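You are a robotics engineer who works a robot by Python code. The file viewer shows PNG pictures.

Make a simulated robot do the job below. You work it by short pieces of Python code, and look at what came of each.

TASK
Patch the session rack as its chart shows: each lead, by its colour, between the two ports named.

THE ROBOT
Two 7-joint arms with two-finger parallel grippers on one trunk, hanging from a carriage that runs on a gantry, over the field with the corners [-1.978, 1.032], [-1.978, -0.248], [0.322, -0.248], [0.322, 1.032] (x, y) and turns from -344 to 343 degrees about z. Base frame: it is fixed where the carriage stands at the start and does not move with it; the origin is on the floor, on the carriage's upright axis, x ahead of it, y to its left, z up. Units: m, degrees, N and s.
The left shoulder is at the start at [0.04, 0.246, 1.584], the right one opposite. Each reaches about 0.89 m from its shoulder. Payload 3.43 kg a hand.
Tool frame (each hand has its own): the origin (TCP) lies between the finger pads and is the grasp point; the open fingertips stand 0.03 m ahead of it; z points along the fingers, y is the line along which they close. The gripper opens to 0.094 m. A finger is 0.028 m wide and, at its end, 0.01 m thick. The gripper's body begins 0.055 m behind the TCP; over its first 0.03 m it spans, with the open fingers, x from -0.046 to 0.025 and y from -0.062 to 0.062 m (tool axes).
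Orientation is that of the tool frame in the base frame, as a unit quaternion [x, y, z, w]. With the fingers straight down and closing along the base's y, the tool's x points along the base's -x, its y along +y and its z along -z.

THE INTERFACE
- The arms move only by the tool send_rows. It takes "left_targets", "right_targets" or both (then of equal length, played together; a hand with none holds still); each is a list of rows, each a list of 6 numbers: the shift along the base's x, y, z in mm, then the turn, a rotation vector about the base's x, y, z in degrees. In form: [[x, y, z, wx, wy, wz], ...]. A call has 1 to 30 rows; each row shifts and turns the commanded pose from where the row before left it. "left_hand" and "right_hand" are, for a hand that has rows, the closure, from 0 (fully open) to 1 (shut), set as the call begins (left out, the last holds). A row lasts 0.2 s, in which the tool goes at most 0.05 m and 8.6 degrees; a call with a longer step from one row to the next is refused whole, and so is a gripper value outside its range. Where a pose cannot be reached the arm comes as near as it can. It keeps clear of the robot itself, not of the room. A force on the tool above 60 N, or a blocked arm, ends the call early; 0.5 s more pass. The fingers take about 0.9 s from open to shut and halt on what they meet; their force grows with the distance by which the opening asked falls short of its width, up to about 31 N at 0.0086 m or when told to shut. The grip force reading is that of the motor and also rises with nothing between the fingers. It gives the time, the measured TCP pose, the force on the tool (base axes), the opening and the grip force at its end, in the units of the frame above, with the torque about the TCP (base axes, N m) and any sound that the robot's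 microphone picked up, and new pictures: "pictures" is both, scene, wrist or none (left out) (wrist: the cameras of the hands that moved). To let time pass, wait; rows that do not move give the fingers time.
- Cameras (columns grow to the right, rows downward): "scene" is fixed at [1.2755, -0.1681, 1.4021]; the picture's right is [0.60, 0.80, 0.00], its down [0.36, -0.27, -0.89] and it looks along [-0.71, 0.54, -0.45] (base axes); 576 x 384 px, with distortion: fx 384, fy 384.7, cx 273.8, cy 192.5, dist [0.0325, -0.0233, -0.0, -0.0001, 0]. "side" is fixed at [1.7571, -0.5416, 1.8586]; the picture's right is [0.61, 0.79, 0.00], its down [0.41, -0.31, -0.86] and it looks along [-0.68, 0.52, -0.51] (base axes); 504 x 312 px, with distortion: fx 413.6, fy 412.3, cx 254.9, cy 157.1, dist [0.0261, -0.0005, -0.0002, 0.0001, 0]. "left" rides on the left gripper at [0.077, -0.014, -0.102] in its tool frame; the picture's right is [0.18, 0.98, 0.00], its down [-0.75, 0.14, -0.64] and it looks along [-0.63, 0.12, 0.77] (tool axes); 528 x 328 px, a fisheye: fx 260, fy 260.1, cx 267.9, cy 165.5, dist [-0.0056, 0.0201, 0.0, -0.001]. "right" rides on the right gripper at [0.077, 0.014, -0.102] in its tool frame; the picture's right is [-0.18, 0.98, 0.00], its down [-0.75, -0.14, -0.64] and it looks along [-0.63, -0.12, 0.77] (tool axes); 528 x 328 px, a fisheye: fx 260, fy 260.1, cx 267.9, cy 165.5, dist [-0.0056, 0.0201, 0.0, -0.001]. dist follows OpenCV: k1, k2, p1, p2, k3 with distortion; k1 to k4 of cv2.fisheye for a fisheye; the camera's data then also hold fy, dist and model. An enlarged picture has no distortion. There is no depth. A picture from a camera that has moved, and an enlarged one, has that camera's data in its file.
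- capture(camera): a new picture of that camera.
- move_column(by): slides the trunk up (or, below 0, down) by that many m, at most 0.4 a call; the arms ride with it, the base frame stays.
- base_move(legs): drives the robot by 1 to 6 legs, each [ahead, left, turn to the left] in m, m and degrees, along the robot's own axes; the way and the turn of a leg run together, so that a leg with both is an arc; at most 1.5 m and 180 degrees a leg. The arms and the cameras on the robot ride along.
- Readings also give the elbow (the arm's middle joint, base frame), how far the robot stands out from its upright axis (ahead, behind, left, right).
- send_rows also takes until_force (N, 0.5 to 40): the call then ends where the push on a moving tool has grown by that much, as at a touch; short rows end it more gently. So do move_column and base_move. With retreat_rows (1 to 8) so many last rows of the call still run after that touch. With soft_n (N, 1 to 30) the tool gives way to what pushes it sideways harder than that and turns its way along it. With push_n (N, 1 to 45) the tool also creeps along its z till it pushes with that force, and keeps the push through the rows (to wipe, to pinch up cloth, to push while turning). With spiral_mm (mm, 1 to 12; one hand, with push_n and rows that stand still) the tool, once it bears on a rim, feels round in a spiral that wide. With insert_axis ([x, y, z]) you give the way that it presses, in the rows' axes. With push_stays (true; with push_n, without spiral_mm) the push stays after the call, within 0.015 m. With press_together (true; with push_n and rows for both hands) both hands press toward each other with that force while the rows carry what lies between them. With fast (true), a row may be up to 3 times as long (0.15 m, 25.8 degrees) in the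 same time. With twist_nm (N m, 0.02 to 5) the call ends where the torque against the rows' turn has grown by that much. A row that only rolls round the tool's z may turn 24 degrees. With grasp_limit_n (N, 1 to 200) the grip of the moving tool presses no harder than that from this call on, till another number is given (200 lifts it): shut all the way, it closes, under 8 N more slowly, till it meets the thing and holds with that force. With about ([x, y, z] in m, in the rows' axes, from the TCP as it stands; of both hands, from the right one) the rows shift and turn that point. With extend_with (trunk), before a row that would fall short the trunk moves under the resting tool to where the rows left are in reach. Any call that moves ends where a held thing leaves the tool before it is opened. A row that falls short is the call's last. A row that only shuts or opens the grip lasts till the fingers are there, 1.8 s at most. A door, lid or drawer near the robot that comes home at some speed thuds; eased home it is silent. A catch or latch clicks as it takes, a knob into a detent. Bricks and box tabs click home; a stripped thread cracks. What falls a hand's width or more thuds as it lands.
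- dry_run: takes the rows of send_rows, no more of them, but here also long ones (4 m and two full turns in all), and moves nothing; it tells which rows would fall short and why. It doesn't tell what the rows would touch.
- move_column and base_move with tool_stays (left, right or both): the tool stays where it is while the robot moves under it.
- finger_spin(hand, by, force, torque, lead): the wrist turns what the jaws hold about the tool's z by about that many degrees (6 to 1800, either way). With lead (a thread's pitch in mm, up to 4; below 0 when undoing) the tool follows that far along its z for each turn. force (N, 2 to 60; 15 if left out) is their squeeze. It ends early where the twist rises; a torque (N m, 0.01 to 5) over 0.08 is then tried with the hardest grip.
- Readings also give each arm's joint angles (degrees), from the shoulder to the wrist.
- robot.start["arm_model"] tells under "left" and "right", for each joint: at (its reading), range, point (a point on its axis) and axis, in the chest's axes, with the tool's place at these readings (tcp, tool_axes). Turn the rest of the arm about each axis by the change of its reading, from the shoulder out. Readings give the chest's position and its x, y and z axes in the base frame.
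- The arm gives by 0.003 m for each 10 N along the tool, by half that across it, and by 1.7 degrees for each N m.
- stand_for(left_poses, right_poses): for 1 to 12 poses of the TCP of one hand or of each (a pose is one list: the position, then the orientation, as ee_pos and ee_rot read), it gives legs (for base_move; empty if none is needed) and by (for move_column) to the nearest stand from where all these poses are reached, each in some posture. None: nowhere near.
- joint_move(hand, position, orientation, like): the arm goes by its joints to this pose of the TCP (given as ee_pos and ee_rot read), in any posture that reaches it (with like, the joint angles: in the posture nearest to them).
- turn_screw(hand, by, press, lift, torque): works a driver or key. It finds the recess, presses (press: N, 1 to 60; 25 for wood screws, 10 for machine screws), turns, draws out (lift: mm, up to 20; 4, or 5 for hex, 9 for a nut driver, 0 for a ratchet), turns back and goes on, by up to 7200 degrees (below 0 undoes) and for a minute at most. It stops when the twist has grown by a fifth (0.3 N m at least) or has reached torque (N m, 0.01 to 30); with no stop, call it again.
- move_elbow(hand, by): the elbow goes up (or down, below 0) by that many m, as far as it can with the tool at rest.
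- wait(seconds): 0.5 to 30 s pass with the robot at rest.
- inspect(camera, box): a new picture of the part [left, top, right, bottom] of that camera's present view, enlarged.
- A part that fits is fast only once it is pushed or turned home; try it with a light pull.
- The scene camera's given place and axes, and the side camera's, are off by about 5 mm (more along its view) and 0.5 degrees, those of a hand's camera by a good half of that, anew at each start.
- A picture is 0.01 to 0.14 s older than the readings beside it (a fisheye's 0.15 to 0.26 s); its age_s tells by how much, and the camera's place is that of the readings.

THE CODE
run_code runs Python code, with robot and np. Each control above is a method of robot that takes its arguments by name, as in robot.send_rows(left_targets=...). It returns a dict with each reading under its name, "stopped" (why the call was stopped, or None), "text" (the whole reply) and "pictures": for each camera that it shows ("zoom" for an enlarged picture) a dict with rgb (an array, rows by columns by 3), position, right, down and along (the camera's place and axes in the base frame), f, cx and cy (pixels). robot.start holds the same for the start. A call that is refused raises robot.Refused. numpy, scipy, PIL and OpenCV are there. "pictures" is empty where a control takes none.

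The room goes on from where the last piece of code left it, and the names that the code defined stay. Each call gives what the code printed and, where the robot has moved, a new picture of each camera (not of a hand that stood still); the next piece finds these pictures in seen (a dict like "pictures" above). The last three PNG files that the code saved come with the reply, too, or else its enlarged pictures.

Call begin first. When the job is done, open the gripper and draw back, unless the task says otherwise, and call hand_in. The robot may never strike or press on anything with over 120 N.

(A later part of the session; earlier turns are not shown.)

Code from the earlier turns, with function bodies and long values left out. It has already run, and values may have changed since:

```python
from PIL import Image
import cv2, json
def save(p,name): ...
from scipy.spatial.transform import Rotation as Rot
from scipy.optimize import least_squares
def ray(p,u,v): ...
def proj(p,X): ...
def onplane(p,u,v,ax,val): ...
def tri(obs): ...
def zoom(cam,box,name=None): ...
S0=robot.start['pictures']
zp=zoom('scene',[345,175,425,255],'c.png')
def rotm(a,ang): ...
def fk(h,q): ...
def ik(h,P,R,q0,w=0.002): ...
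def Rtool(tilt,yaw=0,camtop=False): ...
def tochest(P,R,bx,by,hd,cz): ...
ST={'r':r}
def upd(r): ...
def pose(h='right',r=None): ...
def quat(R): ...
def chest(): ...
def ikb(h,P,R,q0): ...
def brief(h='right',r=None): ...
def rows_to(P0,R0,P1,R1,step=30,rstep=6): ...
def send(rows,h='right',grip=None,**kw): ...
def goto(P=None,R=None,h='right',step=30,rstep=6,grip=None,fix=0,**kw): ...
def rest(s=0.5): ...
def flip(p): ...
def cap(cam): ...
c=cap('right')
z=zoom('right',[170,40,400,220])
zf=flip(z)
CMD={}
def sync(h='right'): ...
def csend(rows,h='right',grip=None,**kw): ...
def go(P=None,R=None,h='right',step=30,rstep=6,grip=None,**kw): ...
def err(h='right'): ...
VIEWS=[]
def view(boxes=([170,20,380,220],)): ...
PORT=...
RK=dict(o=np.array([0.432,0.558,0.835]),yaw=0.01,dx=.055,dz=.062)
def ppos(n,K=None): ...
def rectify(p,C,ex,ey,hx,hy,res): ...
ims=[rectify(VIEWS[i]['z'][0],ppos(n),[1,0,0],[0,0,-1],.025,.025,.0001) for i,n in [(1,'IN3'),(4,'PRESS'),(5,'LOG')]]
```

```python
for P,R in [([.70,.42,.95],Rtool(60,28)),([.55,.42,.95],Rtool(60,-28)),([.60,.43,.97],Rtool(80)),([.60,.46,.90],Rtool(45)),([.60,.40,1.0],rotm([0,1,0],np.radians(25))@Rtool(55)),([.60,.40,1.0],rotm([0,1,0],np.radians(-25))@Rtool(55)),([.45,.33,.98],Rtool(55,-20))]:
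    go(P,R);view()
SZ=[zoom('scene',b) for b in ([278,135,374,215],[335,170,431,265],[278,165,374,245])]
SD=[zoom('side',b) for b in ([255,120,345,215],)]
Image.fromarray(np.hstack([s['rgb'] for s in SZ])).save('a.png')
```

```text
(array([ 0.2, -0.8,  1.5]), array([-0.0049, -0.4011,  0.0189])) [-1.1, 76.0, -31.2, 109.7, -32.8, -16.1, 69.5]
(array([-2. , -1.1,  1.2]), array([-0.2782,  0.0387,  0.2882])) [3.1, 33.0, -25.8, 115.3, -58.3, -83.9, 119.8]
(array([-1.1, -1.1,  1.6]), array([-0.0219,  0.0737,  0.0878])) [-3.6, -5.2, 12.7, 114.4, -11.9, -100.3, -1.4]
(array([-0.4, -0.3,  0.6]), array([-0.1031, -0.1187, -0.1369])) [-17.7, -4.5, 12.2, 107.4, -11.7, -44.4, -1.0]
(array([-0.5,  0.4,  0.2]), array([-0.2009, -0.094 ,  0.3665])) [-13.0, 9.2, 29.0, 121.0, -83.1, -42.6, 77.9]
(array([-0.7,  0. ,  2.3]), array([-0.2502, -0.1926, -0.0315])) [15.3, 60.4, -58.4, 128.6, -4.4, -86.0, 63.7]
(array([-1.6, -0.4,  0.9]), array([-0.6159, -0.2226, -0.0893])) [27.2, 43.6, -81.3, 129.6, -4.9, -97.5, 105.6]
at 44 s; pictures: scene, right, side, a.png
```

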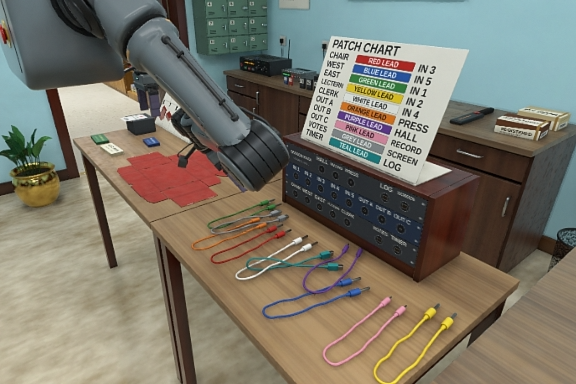

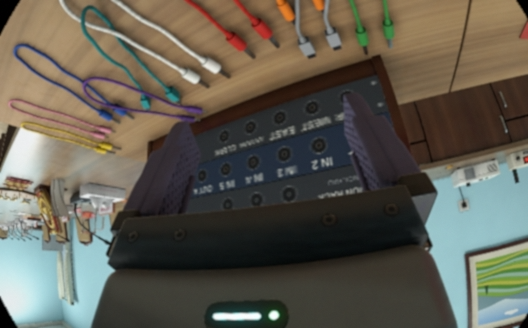

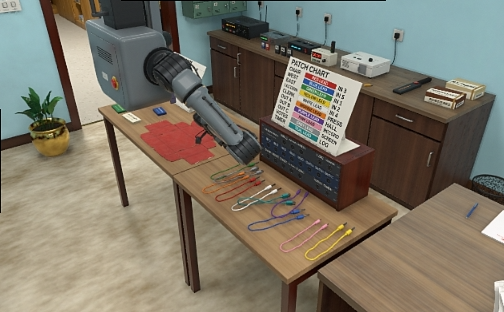

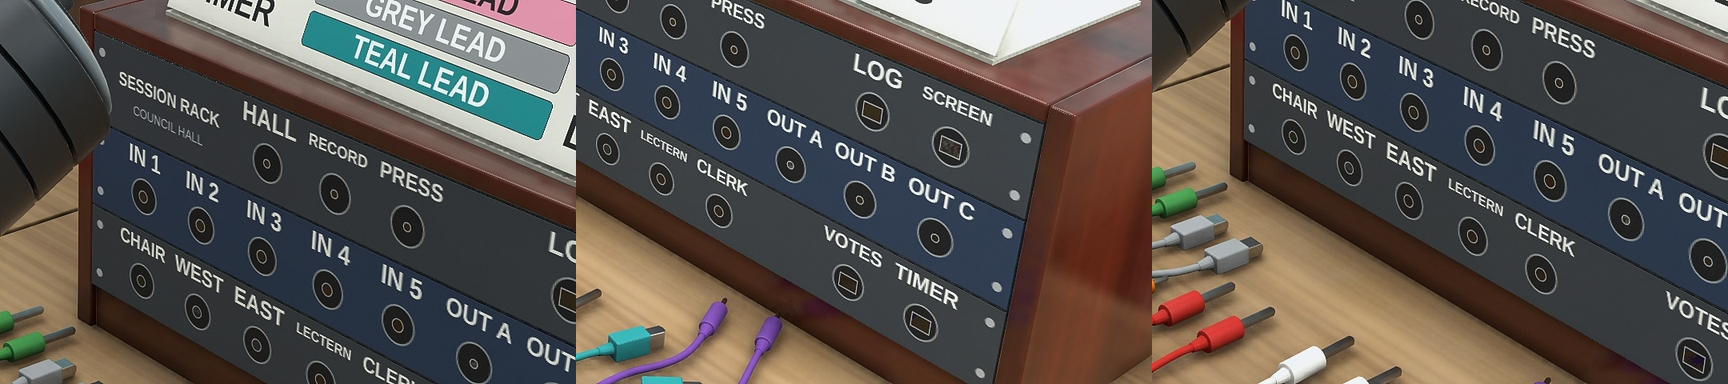

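```python
RES=.0002
def mk_t(kind):
    n=int(.0145/RES);xs=np.arange(-n*4,n*4+1)*RES/4*1000;X,Y=np.meshgrid(xs,xs);r=np.hypot(X,Y)
    T=np.full(r.shape,70.);T[r<11.1]=38;T[(r>=11.1)&(r<12.4)]=160
    if kind=='big':T[(r>3.3)&(r<4.6)]=150
    if kind=='small':T[(r>1.9)&(r<3.2)]=150
    if kind=='usb':T[(abs(X)<7.2)&(abs(Y)<5.4)&~((abs(X)<6)&(abs(Y)<4.2))]=150
    T=cv2.GaussianBlur(T,(0,0),8);return T[::4,::4].astype(np.float32)
TM={k:mk_t(k) for k in('big','small','usb')}
def kind(n): return 'usb' if n in('VOTES','TIMER','LOG','SCREEN') else 'small' if n in('OUTA','OUTB','OUTC','HALL','RECORD','PRESS') else 'big'
def detect(p,n,srch=.014,C=None):
    C=ppos(n) if C is None else C;uv=proj(p,C);H,W=p['rgb'].shape[:2]
    if not(10<uv[0]<W-10 and 10<uv[1]<H-10):return None
    ex=np.array([np.cos(RK['yaw']),np.sin(RK['yaw']),0]);ey=np.array([0,0,-1.])
    im=rectify(p,C,ex,ey,.0145+srch,.0145+srch,RES).astype(np.float32).mean(2)
    m=cv2.matchTemplate(im,TM[kind(n)],cv2.TM_CCOEFF_NORMED);j,i=np.unravel_index(m.argmax(),m.shape)
    if not(0<i<m.shape[1]-1 and 0<j<m.shape[0]-1):return None
    di=.5*(m[j,i-1]-m[j,i+1])/(m[j,i-1]-2*m[j,i]+m[j,i+1]);dj=.5*(m[j-1,i]-m[j+1,i])/(m[j-1,i]-2*m[j,i]+m[j+1,i])
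    X=C+ex*(i+di-(m.shape[1]-1)/2)*RES+ey*(j+dj-(m.shape[0]-1)/2)*RES
    return proj(p,X),float(m.max()),X
OBS=[]
for k,v in enumerate(VIEWS):
    s=''
    for n in PORT:
        d=detect(v['z'][0],n)
        if d and d[1]>.8: OBS.append((k,n,d[0]));s+=f' {n}:{d[1]:.2f}'
    print(k,s)
SOBS=[]
for k,p in enumerate(SZ+SD):
    s=''
    for n in PORT:
        d=detect(p,n,.02)
        if d and d[1]>.65: SOBS.append((k,n,d[0]));s+=f' {n}:{d[1]:.2f}'
    print('S',k,s)
# nominal hand-eye
hs=[]
for v in VIEWS:
    P,R=v['meas'];p=v['z'][0];hs.append(np.r_[R.T@(p['position']-P),(R.T@np.c_[p['right'],p['down'],p['along']]).ravel()])
hs=np.array(hs);print(hs.mean(0),hs.std(0))
HE_t=hs.mean(0)[:3];U,_,Vt=np.linalg.svd(hs.mean(0)[3:].reshape(3,3));HE_R=U@Vt
def camat(p,P,R,he):
    q=dict(p);Rc=R@Rot.from_rotvec(he[3:6]).as_matrix()@HE_R;q['position']=P+R@(HE_t+he[:3]);q['right'],q['down'],q['along']=Rc.T;return q
def BA(which,sp=.0004,sr=np.radians(.1)):
    N=len(VIEWS)
    def un(x): return x[:6],dict(o=x[6:9],yaw=x[9],dx=x[10],dz=x[11]),x[12:].reshape(N,6)
    def f(x):
        he,K,e=un(x);cams=[camat(v['z'][0],v[which][0]+e[k,:3],Rot.from_rotvec(e[k,3:]).as_matrix()@v[which][1],he) for k,v in enumerate(VIEWS)]
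        r=[(proj(cams[k],ppos(n,K))-uv)/.3 for k,n,uv in OBS]
        return np.r_[np.ravel(r),(e[:,:3]/sp).ravel(),(e[:,3:]/sr).ravel(),he[:3]/.004,he[3:]/np.radians(.5)]
    s=least_squares(f,np.r_[np.zeros(6),RK['o'],RK['yaw'],.055,.062,np.zeros(6*N)],x_scale=.001)
    he,K,e=un(s.x);cov=np.linalg.inv(s.jac.T@s.jac)
    print(which,'cost',s.cost,'px rms',np.std(s.fun[:2*len(OBS)])*.3,'he',he[:3]*1000,np.degrees(he[3:]),K,'sd',np.sqrt(np.diag(cov))[:12]*1000);print(np.c_[e[:,:3]*1000,np.degrees(e[:,3:])].round(2))
    return he,K,e
b1=BA('cmd');b2=BA('meas')
```

```text
0  LECTERN:0.95 CLERK:0.95 IN4:0.95 IN5:0.96 OUTA:0.98
1  WEST:0.93 EAST:0.96 LECTERN:0.95 IN2:0.93 IN3:0.96 IN4:0.96
2  CHAIR:0.92 WEST:0.92 EAST:0.96 IN1:0.93 IN2:0.92
3  CHAIR:0.92 WEST:0.92 EAST:0.95 LECTERN:0.95 CLERK:0.95 IN2:0.92 IN3:0.96 IN4:0.95 HALL:0.96 RECORD:0.96
4  WEST:0.87 EAST:0.94 LECTERN:0.94 CLERK:0.95 IN4:0.94 IN5:0.96 OUTA:0.97 RECORD:0.95 PRESS:0.96
5  CLERK:0.93 VOTES:0.93 TIMER:0.93 OUTA:0.97 OUTB:0.96 OUTC:0.97 LOG:0.93 SCREEN:0.93
6  VOTES:0.95 TIMER:0.94 OUTA:0.98 OUTB:0.97 OUTC:0.97
7  EAST:0.89 LECTERN:0.89 CLERK:0.91 IN3:0.88 IN4:0.89 IN5:0.92 OUTA:0.95
8  LECTERN:0.96 CLERK:0.95 VOTES:0.87 IN4:0.98 IN5:0.96 OUTA:0.95 OUTB:0.92
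9  EAST:0.94 LECTERN:0.93 CLERK:0.94 IN3:0.95 IN4:0.95 IN5:0.95 OUTA:0.87
10  EAST:0.83 LECTERN:0.92 CLERK:0.93 IN4:0.92 IN5:0.93
11  CHAIR:0.92 WEST:0.92 EAST:0.95 LECTERN:0.95 CLERK:0.90 IN1:0.91 IN2:0.92 IN3:0.95 IN4:0.93 IN5:0.93 HALL:0.96 RECORD:0.95 PRESS:0.96
12  EAST:0.94 LECTERN:0.94 CLERK:0.95 VOTES:0.92 TIMER:0.90 IN4:0.95 IN5:0.95 OUTA:0.96 OUTB:0.96 HALL:0.92 RECORD:0.96 PRESS:0.96
13  WEST:0.95 EAST:0.94 LECTERN:0.93 CLERK:0.91 IN2:0.96 IN3:0.95 IN4:0.94 IN5:0.92 OUTA:0.91 HALL:0.94 RECORD:0.84
S 0  CHAIR:0.82 WEST:0.85 EAST:0.82 IN1:0.81 IN2:0.84 IN3:0.82 IN4:0.85 IN5:0.86 OUTA:0.74 HALL:0.83 RECORD:0.86 PRESS:0.86
S 1  EAST:0.84 LECTERN:0.87 CLERK:0.87 VOTES:0.82 TIMER:0.79 IN3:0.83 IN4:0.87 IN5:0.87 OUTA:0.84 OUTB:0.87 OUTC:0.83 RECORD:0.84 PRESS:0.87 LOG:0.81 SCREEN:0.77
S 2  CHAIR:0.83 WEST:0.85 EAST:0.82 LECTERN:0.84 CLERK:0.86 VOTES:0.77 IN1:0.82 IN2:0.85 IN3:0.82 IN4:0.85 IN5:0.86 OUTA:0.83 OUTB:0.79 HALL:0.74 RECORD:0.86 PRESS:0.85
S 3  CHAIR:0.83 WEST:0.82 EAST:0.82 LECTERN:0.84 CLERK:0.85 VOTES:0.84 TIMER:0.84 IN1:0.82 IN2:0.83 IN3:0.83 IN4:0.85 IN5:0.86 OUTA:0.85 OUTB:0.88 OUTC:0.88 HALL:0.85 RECORD:0.87 PRESS:0.88 LOG:0.85 SCREEN:0.83
[ 0.0772  0.0146 -0.1006 -0.1841 -0.7541 -0.6305  0.9829 -0.141  -0.1183  0.0004 -0.6414  0.7672] [0.0008 0.0009 0.0008 0.001  0.0005 0.0006 0.0002 0.0014 0.0014 0.0017 0.0006 0.0004]
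cmd cost 35.99865793695335 px rms 0.08088940580232772 he [ 4.1128 -0.1595 -6.929 ] [-0.0065  0.2682 -0.2156] {'o': array([0.4277, 0.5624, 0.8376]), 'yaw': np.float64(-0.0008965176534588987), 'dx': np.float64(0.05599975769314469), 'dz': np.float64(0.062127269005574255)} sd [0.6552 0.7056 0.6603 1.006  1.2005 1.3817 0.5855 0.5844 0.6607 1.4851 0.0789 0.0961]
[[ 0.66  0.16  0.4   0.11 -0.05 -0.12]
 [ 0.38 -0.43 -0.65 -0.15  0.04 -0.09]
 [ 0.04 -0.2  -0.14 -0.05 -0.06 -0.01]
 [-0.48  0.28  0.05  0.06  0.12  0.09]
 [ 0.28 -0.61 -0.2  -0.1   0.08 -0.03]
 [ 0.33 -0.16 -0.29 -0.03  0.06 -0.04]
 [-0.17  0.19 -0.19  0.    0.08  0.03]
 [-0.41  0.04  0.61  0.11 -0.06  0.07]
 [ 0.02  0.3   0.18  0.06  0.02  0.11]
 [ 0.07  0.21  0.44  0.1   0.04 -0.05]
 [ 0.12 -0.04  0.37  0.04  0.02 -0.04]
 [-0.39  0.29 -0.14  0.03 -0.1   0.08]
 [-0.24  0.18 -0.31 -0.01  0.02  0.  ]
 [-0.21 -0.21 -0.13 -0.16 -0.17 -0.04]]
meas cost 29.40237560458551 px rms 0.07587504747615541 he [ 2.2293  1.9162 -5.6629] [-0.0208 -0.0095 -0.1028] {'o': array([0.4253, 0.5639, 0.8394]), 'yaw': np.float64(0.0001004372890771767), 'dx': np.float64(0.05594182709533297), 'dz': np.float64(0.06202044775975048)} sd [0.6582 0.7063 0.6626 1.0053 1.2019 1.3839 0.5865 0.5879 0.662  1.4861 0.0791 0.0962]
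[[ 0.02 -0.16  0.7   0.1   0.   -0.01]
 [ 0.02 -0.26  0.52  0.04  0.01 -0.  ]
 [-0.29  0.29 -0.56 -0.03  0.07  0.08]
 [ 0.31 -0.31 -0.31 -0.07  0.   -0.08]
 [ 0.37 -0.02  0.41  0.02 -0.08 -0.04]
 [ 0.1  -0.3  -0.21 -0.09 -0.06 -0.01]
 [ 0.23  0.24 -0.58 -0.05 -0.04 -0.  ]
 [-0.56  0.4   0.29  0.08  0.04  0.01]
 [ 0.35  0.1   0.15  0.05  0.04 -0.01]
 [ 0.52  0.32  0.38  0.05 -0.08 -0.04]
 [-0.31 -0.14  0.11  0.01  0.02  0.03]
 [-0.47 -0.19 -0.26 -0.02 -0.06  0.05]
 [-0.03 -0.01 -0.81 -0.09  0.1  -0.  ]
 [-0.26  0.05  0.17  0.03  0.    0.04]]
at 44 s; pictures: none, as the robot has not moved
```

```python
HE=b2[0];RK=dict(o=b2[1]['o'].copy(),yaw=0.,dx=.056,dz=.062)
def fixcam(p,d):
    q=dict(p);Rc=Rot.from_rotvec(d[3:]).as_matrix();q['position']=np.array(p['position'])+d[:3]
    for k in('right','down','along'):q[k]=Rc@np.array(p[k])
    return q
ALLS=SZ+SD;CAL={}
for cam,ks in(('scene',(0,1,2)),('side',(3,))):
    def f(d):return np.r_[np.ravel([(proj(fixcam(ALLS[k],d),ppos(n))-uv)/.3 for k,n,uv in SOBS if k in ks]),d[:3]/.007,d[3:]/np.radians(.5)]
    s=least_squares(f,np.zeros(6),x_scale=.001);CAL[cam]=s.x;print(cam,s.x[:3]*1000,np.degrees(s.x[3:]),np.std(s.fun[:-6])*.3)
def szoom(C,half=32,cam='scene',name=None):
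    uv=proj(fixcam(S0[cam],CAL[cam]),C);p=zoom(cam,[uv[0]-half*1.5,uv[1]-half,uv[0]+half*1.5,uv[1]+half]);p=fixcam(p,CAL[cam])
    if name:save(p,name)
    return p
def hcam(p,which='meas',h='right'):
    P,R=pose(h) if which=='meas' else CMD[h];return camat(p,P,R,HE)
# survey of the leads from above
go([.55,.33,1.0],Rtool(70));go([.52,.42,1.0],Rtool(105));rest();brief()
T1=hcam(zoom('right',[130,0,410,200]));save(flip(T1),'a.png')
go([.75,.42,1.0],Rtool(105));rest();brief()
T2=hcam(zoom('right',[130,0,410,200]));save(flip(T2),'b.png')
go([.70,.36,.93],Rtool(60,-45),grip=1);rest(1);brief()
F1=szoom(pose()[0],45,name='c.png')
```

```text
scene [-11.6808   7.7917   1.0259] [-0.1282  0.176  -0.3775] 0.0588756284500801
side [ 2.0306  0.2883 -0.5037] [-0.0977  0.179  -0.0797] 0.03181171543339306
t 48.5 pos [0.5431, 0.3476, 1.0007] F [0.1, 0.8, 0.0] M [0.0, -0.05, 0.0] w 0.0939 gf 0.0 q [-17.4, 12.7, -12.7, 132.1, 22.1, -101.0, -4.0] elb [0.6236, -0.0279, 1.0793]
t 50.4 pos [0.5918, 0.3464, 1.0002] F [0.5, -0.1, -0.1] M [0.03, 0.03, -0.05] w 0.0939 gf 0.0 q [-19.1, 0.2, 3.9, 132.1, 10.4, -100.8, -13.0] elb [0.5586, -0.0379, 1.074]
t 54.5 pos [0.5443, 0.2897, 0.9334] F [-0.1, -0.1, -0.3] M [0.01, 0.03, 0.03] w 0.0001 gf 15.3 q [47.0, 40.2, -118.3, 120.0, -4.5, -115.2, 149.4] elb [0.7509, 0.2351, 1.2023]
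at 55 s; pictures: scene, right, side, a.png, b.png, c.png
```

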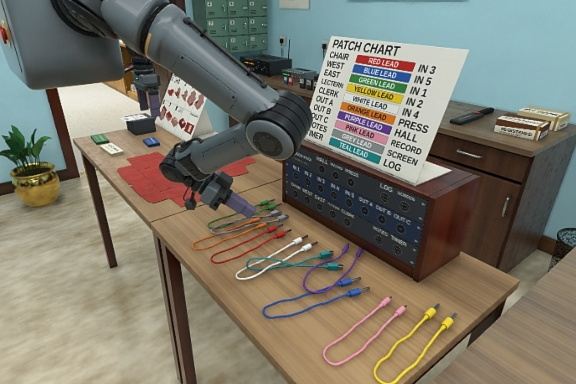

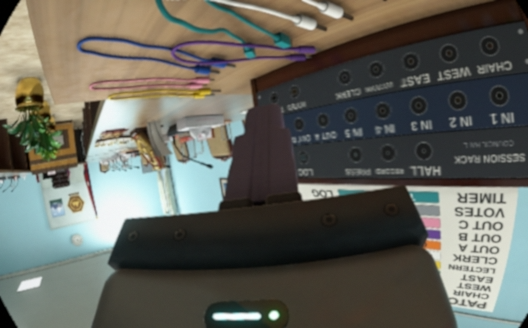

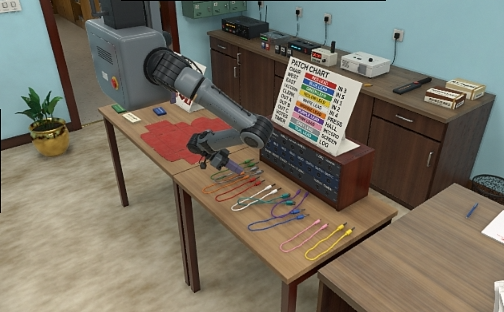

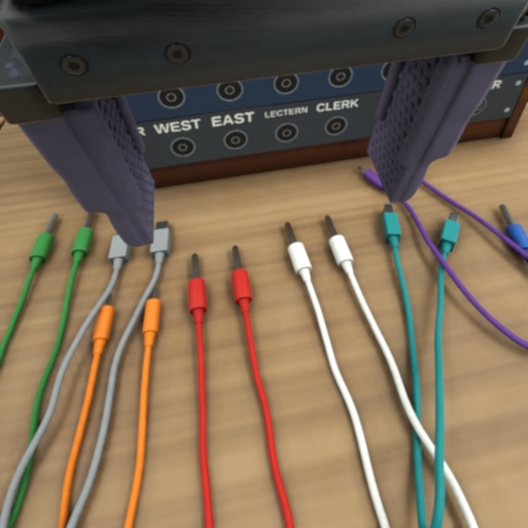

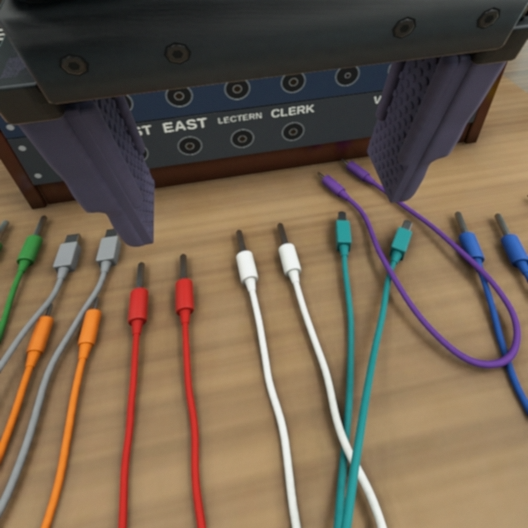

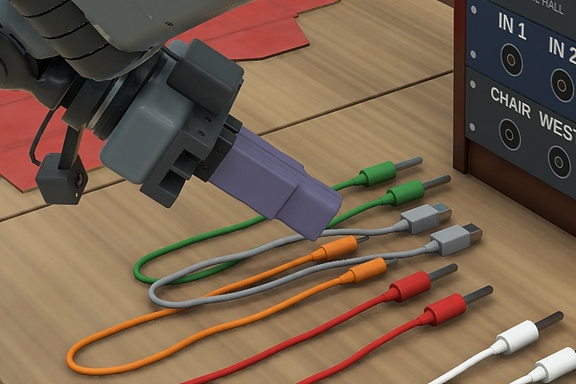

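```python
print(ST['r']['text']);sync();P,R=pose();print(R)
d=robot.dry_run(right_targets=rows_to(P,R,[.62,.40,.97],Rtool(55)));print(d['text']);print(d.keys())
d=robot.dry_run(right_targets=rows_to(P,R,[.52,.42,1.0],Rtool(105)));print(d['text'])
Pm,Rm=pose()
im=rectify(F1,Pm+Rm[:,1]*(.010 if (Rm[:,1]@(F1['position']-Pm))>0 else -.010),Rm[:,2],Rm[:,0],.12,.1,.0002)
im=np.ascontiguousarray(im)
for k in range(-12,13):
    cv2.line(im,(600+k*50,0),(600+k*50,1000),(255,255,0) if k else (255,0,0),1)
    cv2.line(im,(0,500+k*50),(1200,500+k*50),(255,255,0) if k else (255,0,0),1)
Image.fromarray(im).save('a.png')
```

```text
clock: 54.5
left_ee_pos: [-0.0465, 0.2964, 1.0735]
left_ee_rot: [0.71, -0.704, 0.0, -0.001]
left_contact_force: [-0.3, 0.4, -0.2]
left_mean force: [0.12, -0.17, -0.25]
left_moment: [-0.01, 0.01, -0.03]
left_gripper_width: 0.0941
left_grasp_force: 0.1
left_joint angles: [-39.0, 118.5, 11.4, 136.4, -52.9, -5.3, 147.3]
left_elbow: [-0.2346, 0.1688, 1.5139]
right_ee_pos: [0.5443, 0.2897, 0.9334]
right_ee_rot: [-0.357, 0.81, 0.18, 0.429]
right_contact_force: [-0.1, -0.1, -0.3]
right_mean force: [-0.11, -0.19, -0.29]
right_moment: [0.01, 0.03, 0.03]
right_gripper_width: 0.0001
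right_grasp_force: 15.3
right_joint angles: [47.0, 40.2, -118.3, 120.0, -4.5, -115.2, 149.4]
right_elbow: [0.7509, 0.2351, 1.2023]
trunk travel left (down, up): [-0.557, 0.224]
robot x, y, heading: [0.3079, 0.0027, 90.6]
stands out: [0.362, 0.094, 0.625, 0.522]
chest position: [0.3129, 0.0026, 1.404]
chest axes: [[-0.0091, 1.0, 0.0], [-1.0, -0.0091, 0.0], [0.0, 0.0, 1.0]]
[[-0.377  -0.7328  0.5665]
 [-0.4239  0.6803  0.5979]
 [-0.8235 -0.0147 -0.5671]]
every row is in reach
dict_keys(['stopped', 'text', 'every row is in reach', 'pictures'])
right hand would fall short: row 12, 13, 14 (row 12: joint 6 at its end (1 is at the shoulder); short by 0.01 m and 6.0 degrees; another posture of the arm reaches the last pose; with extend_with the robot looks for a place from which the rows are in reach)
at 55 s; pictures: scene, side, a.png
```

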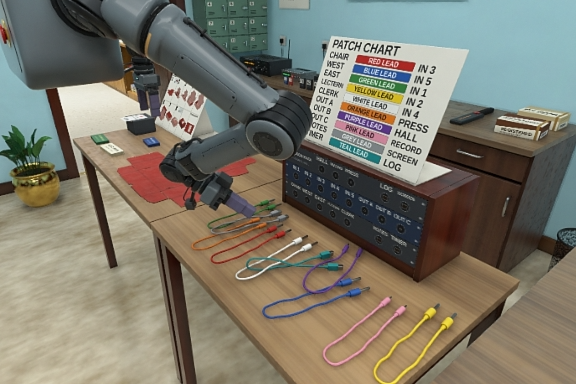

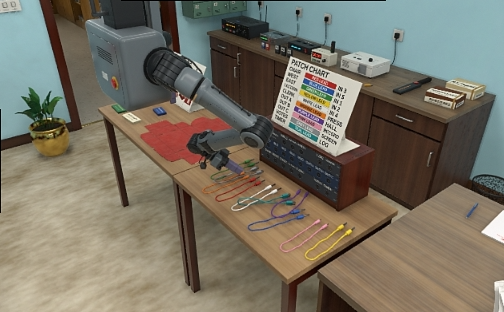

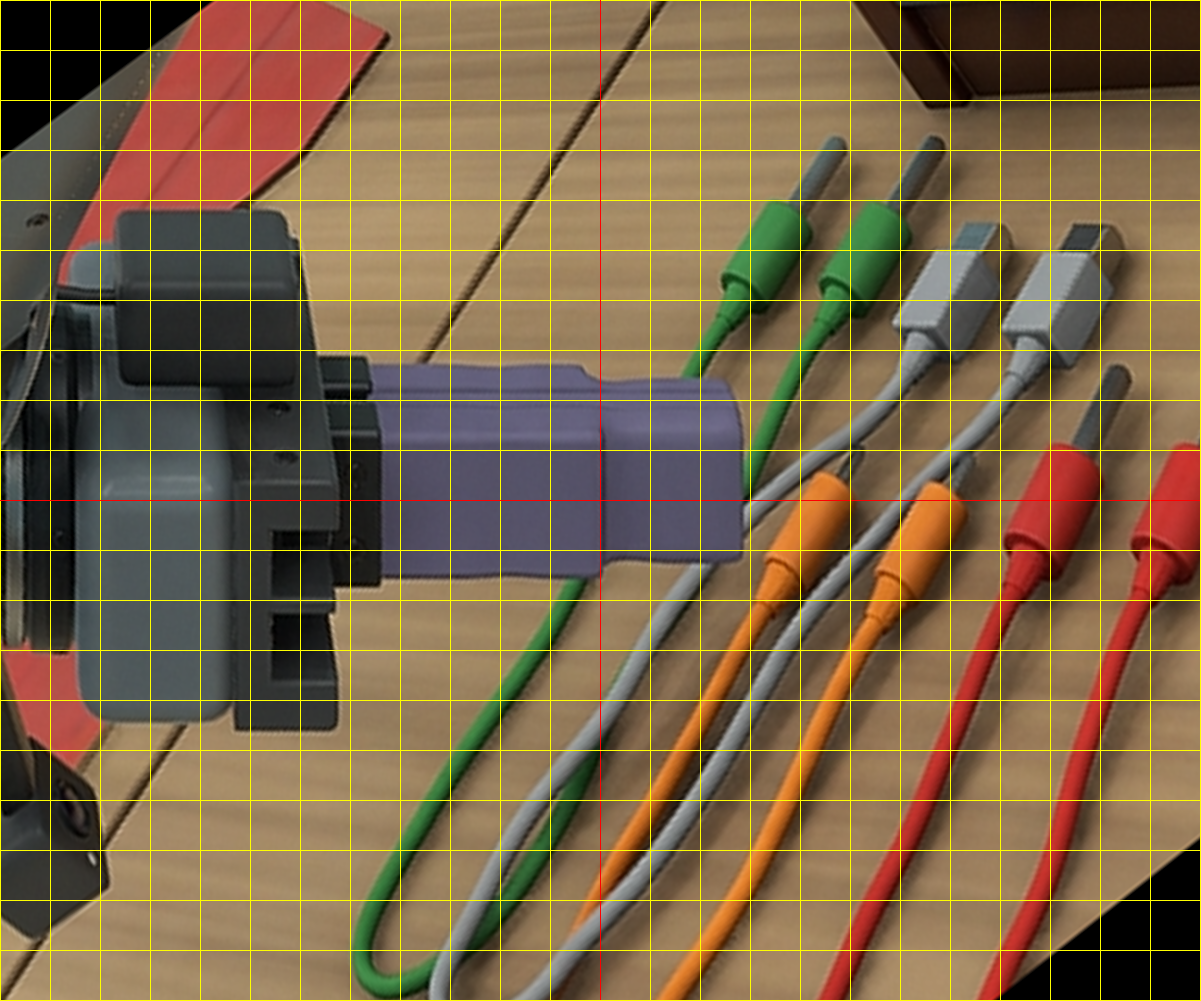

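```python
import datetime;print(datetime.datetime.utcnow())
class Halt(Exception):pass
def go(P=None,R=None,h='right',step=30,rstep=6,grip=None,check=True,**kw):
    P0,R0=CMD[h];P=P0 if P is None else np.array(P,float);R=R0 if R is None else R
    return run(rows_to(P0,R0,P,R,step,rstep),h,grip,check,**kw)
def run(rows,h='right',grip=None,check=True,**kw):
    while rows:
        if check:
            d=robot.dry_run(**{h+'_targets':rows[:30]})
            if not d.get('every row is in reach'): raise Halt(d['text'])
        r=csend(rows[:30],h,grip,**kw);rows=rows[30:]
        if r['stopped']:
            if 'until_force' in kw:return r
            raise Halt(r['stopped'])
        e=err(h)
        if np.linalg.norm(e[0])>8 or np.linalg.norm(e[1])>3:
            print(r['text'][:300]);raise Halt('off command %s'%(e,))
    return r
def path(pts,h='right',step=30,rstep=6,grip=None,**kw):
    P0,R0=CMD[h];rows=[]
    for P,R in pts:
        P=P0 if P is None else np.array(P,float);R=R0 if R is None else R
        rows+=rows_to(P0,R0,P,R,step,rstep);P0,R0=P,R
    return run(rows,h,grip,**kw)
go([.62,.40,.97],Rtool(55),grip=0);brief()
r=upd(robot.move_column(by=0.10));sync();brief()
TV=[]
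for x in (.62,.40,.85):
    go([x,.42,1.05],Rtool(95));rest();brief();TV.append((hcam(cap('right')),hcam(zoom('right',[130,0,410,200]))))
ZT=.78
def topmap(p,x0=.2,x1=1.1,y0=.18,y1=.6,res=.0006,z=None,grid=.05):
    im=np.ascontiguousarray(rectify(p,[(x0+x1)/2,(y0+y1)/2,z or ZT],[1,0,0],[0,-1,0],(x1-x0)/2,(y1-y0)/2,res))
    H,W=im.shape[:2]
    if grid:
      for x in np.arange(np.ceil(x0/grid)*grid,x1,grid):
        u=int(round((x-(x0+x1)/2)/res+(W-1)/2));cv2.line(im,(u,0),(u,8),(0,0,255),1);cv2.putText(im,'%.2f'%x,(u-15,20),0,.4,(255,255,255),1)
        for y in np.arange(np.ceil(y0/grid)*grid,y1,grid):
            v=int(round(-(y-(y0+y1)/2)/res+(H-1)/2));cv2.drawMarker(im,(u,v),(0,0,0),0,5);cv2.putText(im,'%.2f'%y,(2,v+4),0,.4,(255,255,255),1)
    return im
Image.fromarray(np.hstack([topmap(TV[1][1],.1,.5),topmap(TV[0][1],.5,.75),topmap(TV[2][1],.75,1.1)])).save('a.png')
```

```text
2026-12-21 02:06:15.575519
Traceback (most recent call last):
  File "code14", line 26, in <module>
    go([.62,.40,.97],Rtool(55),grip=0);brief()
    ~~^^^^^^^^^^^^^^^^^^^^^^^^^^^^^^^^
  File "code14", line 6, in go
    return run(rows_to(P0,R0,P,R,step,rstep),h,grip,check,**kw)
  File "code14", line 11, in run
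    if not d.get('every row is in reach'): raise Halt(d['text'])
                                           ^^^^^^^^^^^^^^^^^^^^^
Halt: every row is in reach
at 55 s; pictures: scene, side
```

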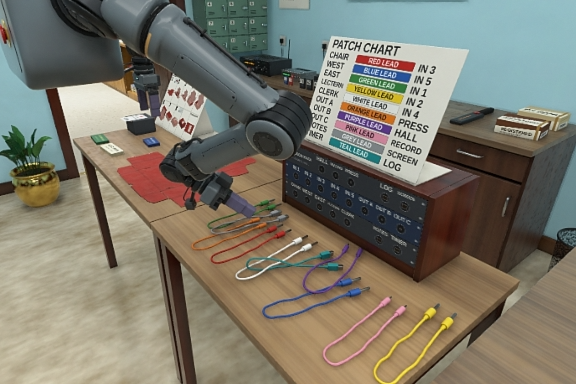

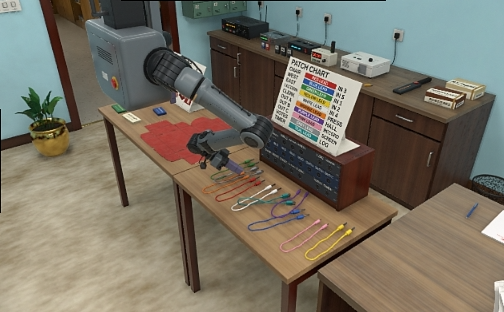

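```python
def run(rows,h='right',grip=None,check=True,**kw):
    while rows:
        if check:
            d=robot.dry_run(**{h+'_targets':rows[:30]})
            if 'every row is in reach' not in d['text']: raise Halt(d['text'])
        r=csend(rows[:30],h,grip,**kw);rows=rows[30:]
        if r['stopped']:
            if 'until_force' in kw:return r
            raise Halt(r['stopped'])
        e=err(h)
        if np.linalg.norm(e[0])>8 or np.linalg.norm(e[1])>3:
            print(r['text'][:300]);raise Halt('off command %s'%(e,))
    return r
ZT=.78
def topmap(p,x0=.2,x1=1.1,y0=.18,y1=.6,res=.0006,z=None,grid=.05):
    im=np.ascontiguousarray(rectify(p,[(x0+x1)/2,(y0+y1)/2,z or ZT],[1,0,0],[0,-1,0],(x1-x0)/2,(y1-y0)/2,res))
    H,W=im.shape[:2]
    if grid:
      for x in np.arange(np.ceil(x0/grid)*grid,x1,grid):
        u=int(round((x-(x0+x1)/2)/res+(W-1)/2));cv2.line(im,(u,0),(u,8),(0,0,255),1);cv2.putText(im,'%.2f'%x,(u-15,20),0,.4,(255,255,255),1)
        for y in np.arange(np.ceil(y0/grid)*grid,y1,grid):
            v=int(round(-(y-(y0+y1)/2)/res+(H-1)/2));cv2.drawMarker(im,(u,v),(0,0,0),0,5);cv2.putText(im,'%.2f'%y,(2,v+4),0,.4,(255,255,255),1)
    return im
go([.62,.40,.97],Rtool(55),grip=0);brief()
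r=upd(robot.move_column(by=0.10));sync();brief()
TV=[]
for x in (.62,.40,.85):
    go([x,.42,1.05],Rtool(95));rest();brief();TV.append((hcam(cap('right')),hcam(zoom('right',[130,0,410,200]))))
Image.fromarray(np.hstack([topmap(TV[1][1],.1,.5),topmap(TV[0][1],.5,.75),topmap(TV[2][1],.75,1.1)])).save('a.png')
```

```text
t 57.1 pos [0.6206, 0.3992, 0.9699] F [-0.1, -0.1, 0.1] M [-0.01, 0.02, 0.01] w 0.094 gf 0.1 q [80.3, 70.7, -130.8, 125.2, -9.4, -48.6, 110.1] elb [0.8684, 0.1786, 1.3622]
t 59.0 pos [0.6196, 0.3995, 1.0691] F [0.4, -0.8, -0.2] M [-0.01, 0.01, 0.02] w 0.094 gf 0.0 q [79.4, 71.3, -129.3, 125.6, -10.2, -48.8, 110.0] elb [0.8679, 0.1731, 1.4591]
t 61.2 pos [0.6205, 0.4201, 1.0522] F [0.0, -0.5, 0.0] M [0.0, 0.02, 0.0] w 0.094 gf 0.1 q [83.7, 50.9, -116.4, 99.9, -63.2, -5.4, 138.5] elb [0.7991, 0.2788, 1.4624]
t 63.8 pos [0.399, 0.4214, 1.0515] F [-1.0, -0.6, 0.7] M [0.01, 0.0, 0.0] w 0.094 gf 0.1 q [79.7, 20.7, -110.5, 93.4, -68.1, -6.3, 162.9] elb [0.6506, 0.3685, 1.4361]
t 67.8 pos [0.8499, 0.4203, 1.0513] F [-0.8, -0.6, 0.8] M [0.01, 0.02, 0.01] w 0.094 gf 0.0 q [84.5, 66.7, -119.6, 78.1, -60.5, 5.6, 103.5] elb [0.8533, 0.2043, 1.4784]
at 68 s; pictures: scene, right, left, side, a.png
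```

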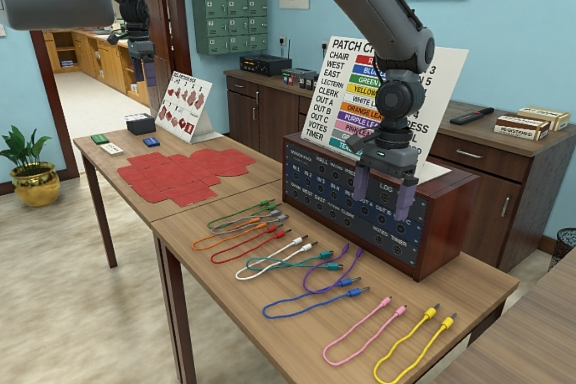

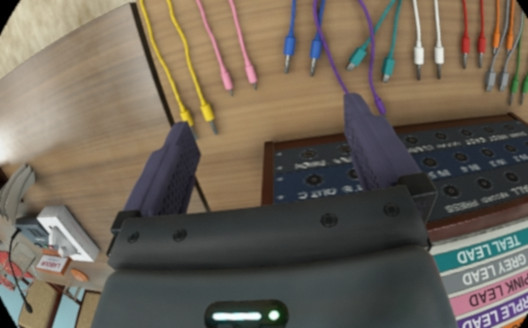

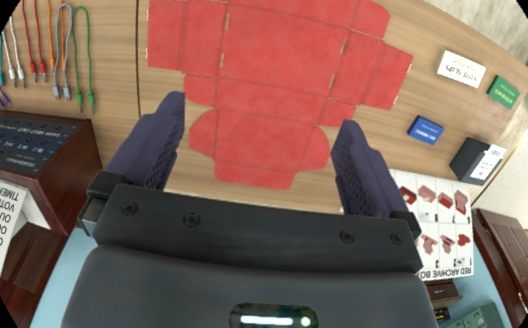

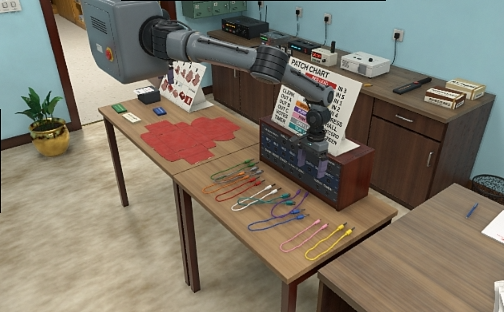

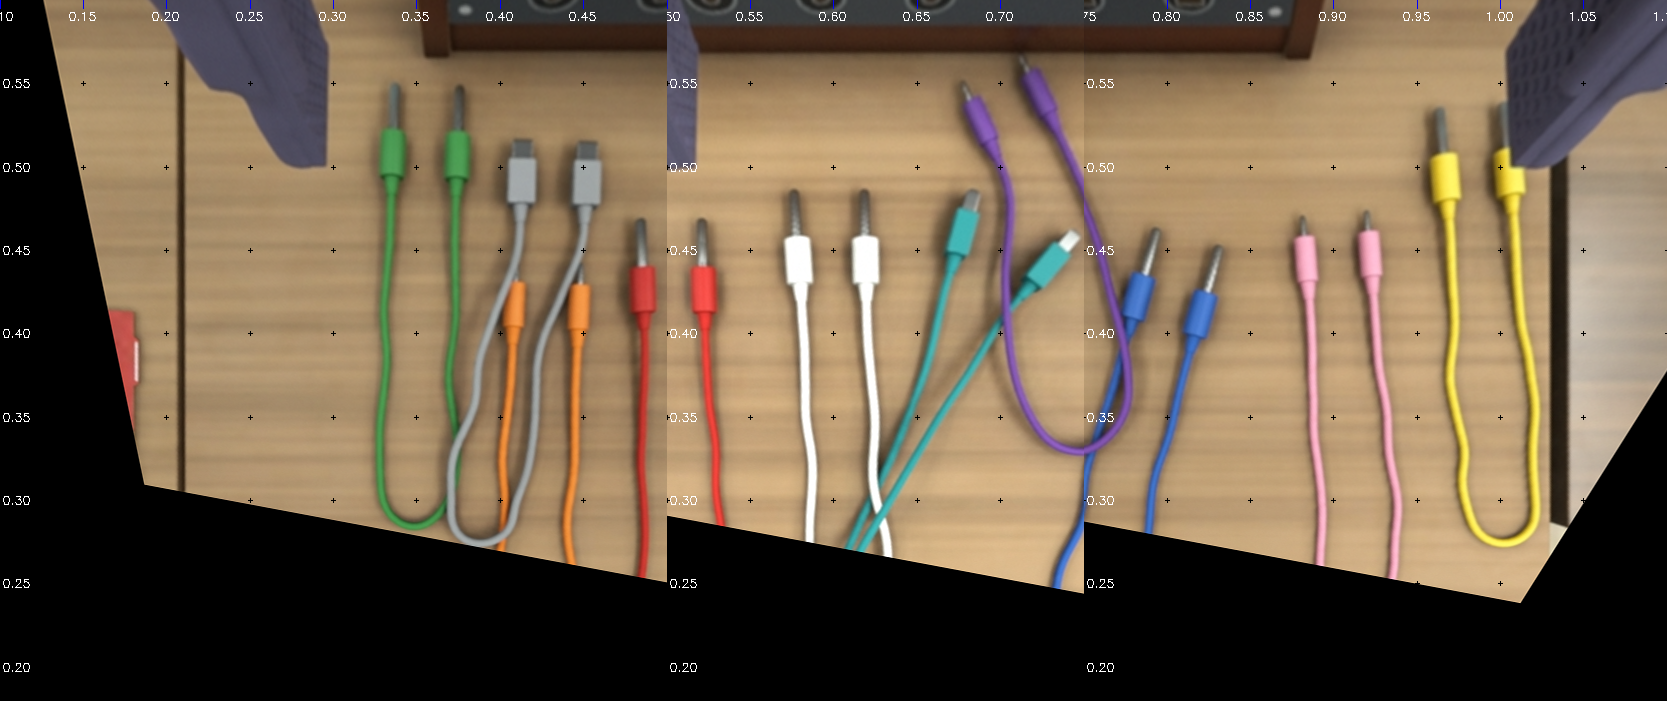

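```python
TH=62;RT=Rtool(TH)
go([.60,.40,.95],RT);go([.55,.40,.86],RT);rest();brief()
A1=hcam(zoom('right',[200,20,340,160]));save(flip(A1),'a.png')
go([.55,.50,.86],RT,grip=1);go([.55,.50,.825],RT);rest();brief();print(err())
r=run([[0,0,-1,0,0,0]]*30,until_force=3);print(r['stopped']);brief();rest();brief()
F2=szoom(pose()[0],32,name='b.png')
go(pose()[0]+[0,0,.05],RT);brief()
```

```text
t 71.9 pos [0.5501, 0.3986, 0.8611] F [-0.2, -0.9, 1.1] M [0.02, 0.02, 0.02] w 0.094 gf 0.2 q [51.5, 41.1, -121.2, 89.2, -2.3, -43.2, 115.1] elb [0.7583, 0.2506, 1.3175]
t 74.5 pos [0.5508, 0.4995, 0.826] F [-0.7, -0.6, 0.3] M [0.03, -0.01, -0.03] w 0.0003 gf 24.2 q [49.8, 29.4, -114.8, 63.4, -9.8, -28.3, 116.6] elb [0.6968, 0.2737, 1.2941]
(array([ 0.8, -0.5,  1. ]), array([ 0.0725, -0.2751,  0.0984]))
STOPPED: stopped in row 16 (right hand): the force on the tool changed by as much as was asked; the commanded pose now lies on the row's line, as far along as the tool got
stopped in row 16 (right hand): the force on the tool changed by as much as was asked; the commanded pose now lies on the row's line, as far along as the tool got
t 78.2 pos [0.5506, 0.4991, 0.8124] F [-0.2, 0.2, 0.4] M [0.03, 0.0, 0.0] w 0.0003 gf 24.5 q [48.1, 27.4, -114.5, 59.2, -8.7, -26.6, 116.0] elb [0.6854, 0.2733, 1.2826]
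t 78.7 pos [0.5506, 0.4991, 0.8124] F [1.1, -0.8, 0.8] M [0.02, -0.01, 0.0] w 0.0003 gf 24.1 q [48.1, 27.4, -114.5, 59.2, -8.7, -26.6, 116.0] elb [0.6876, 0.2739, 1.2843]
t 79.6 pos [0.5505, 0.5, 0.8638] F [1.0, 0.3, -0.3] M [0.0, -0.01, 0.01] w 0.0003 gf 24.2 q [52.4, 34.6, -111.9, 73.0, -13.2, -32.5, 115.6] elb [0.7248, 0.2739, 1.3146]
at 80 s; pictures: scene, right, side, a.png, b.png
```

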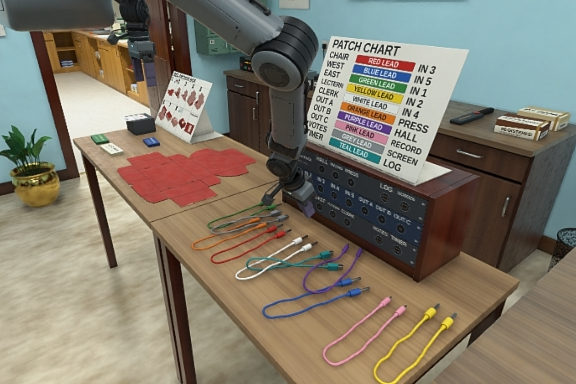

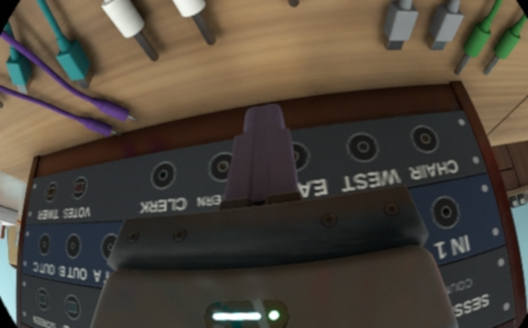

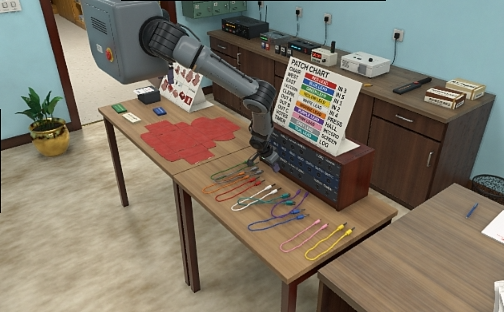

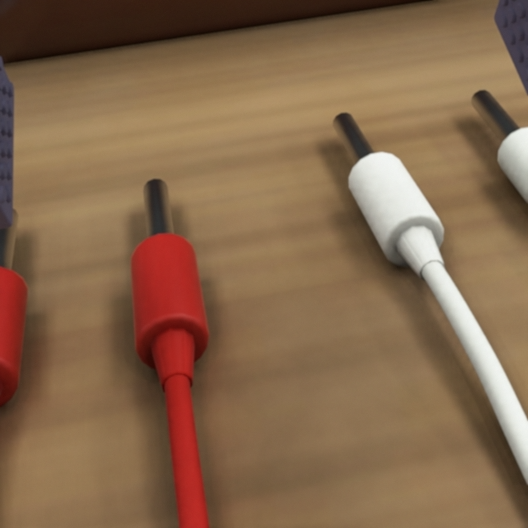

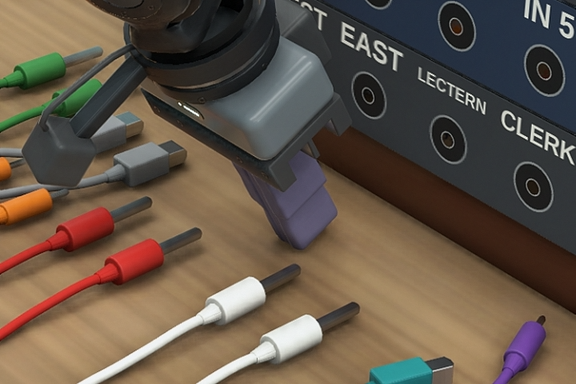

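```python
def gridim(p,C,ex,ey,hx,hy,res=.0001,g=.005):
    im=np.ascontiguousarray(rectify(p,C,ex,ey,hx,hy,res));H,W=im.shape[:2];cu,cv_=(W-1)//2,(H-1)//2;s=int(round(g/res))
    for i in range(-30,31):
        for j in range(-30,31):
            u,v=cu+i*s,cv_+j*s
            if 0<=u<W and 0<=v<H: cv2.drawMarker(im,(u,v),(0,255,255) if (i and j) else (255,0,255),0,5)
    return im
go([.55,.42,.93],RT,grip=0)
go([.45,.48,.92],Rtool(100));rest();brief()
B1=hcam(zoom('right',[190,0,340,150]))
go([.45,.42,.93],Rtool(100));rest();brief()
B2=hcam(zoom('right',[190,0,340,150]))
Image.fromarray(np.hstack([flip(B1)['rgb'],flip(B2)['rgb']])).save('a.png')
Image.fromarray(np.hstack([gridim(B2,[.485,.43,.787],[1,0,0],[0,-1,0],.02,.045),gridim(B2,[.447,.415,.7855],[1,0,0],[0,-1,0],.02,.045),gridim(B1,[.452,.49,.786],[1,0,0],[0,-1,0],.02,.045),gridim(A1,[.522,.43,.787],[1,0,0],[0,-1,0],.02,.045)])).save('b.png')
```

```text
t 83.8 pos [0.4501, 0.4817, 0.9211] F [-1.0, 0.2, -0.3] M [0.0, 0.02, 0.02] w 0.0937 gf 0.1 q [60.0, 12.6, -99.0, 48.9, -67.0, -6.0, 127.1] elb [0.5978, 0.335, 1.3356]
t 85.3 pos [0.4509, 0.4212, 0.9314] F [0.1, -0.2, 0.4] M [-0.04, 0.0, -0.01] w 0.0937 gf 0.0 q [58.8, 21.8, -98.4, 70.4, -67.8, -13.0, 137.9] elb [0.6511, 0.3246, 1.3308]
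at 85 s; pictures: scene, right, side, a.png, b.png
```

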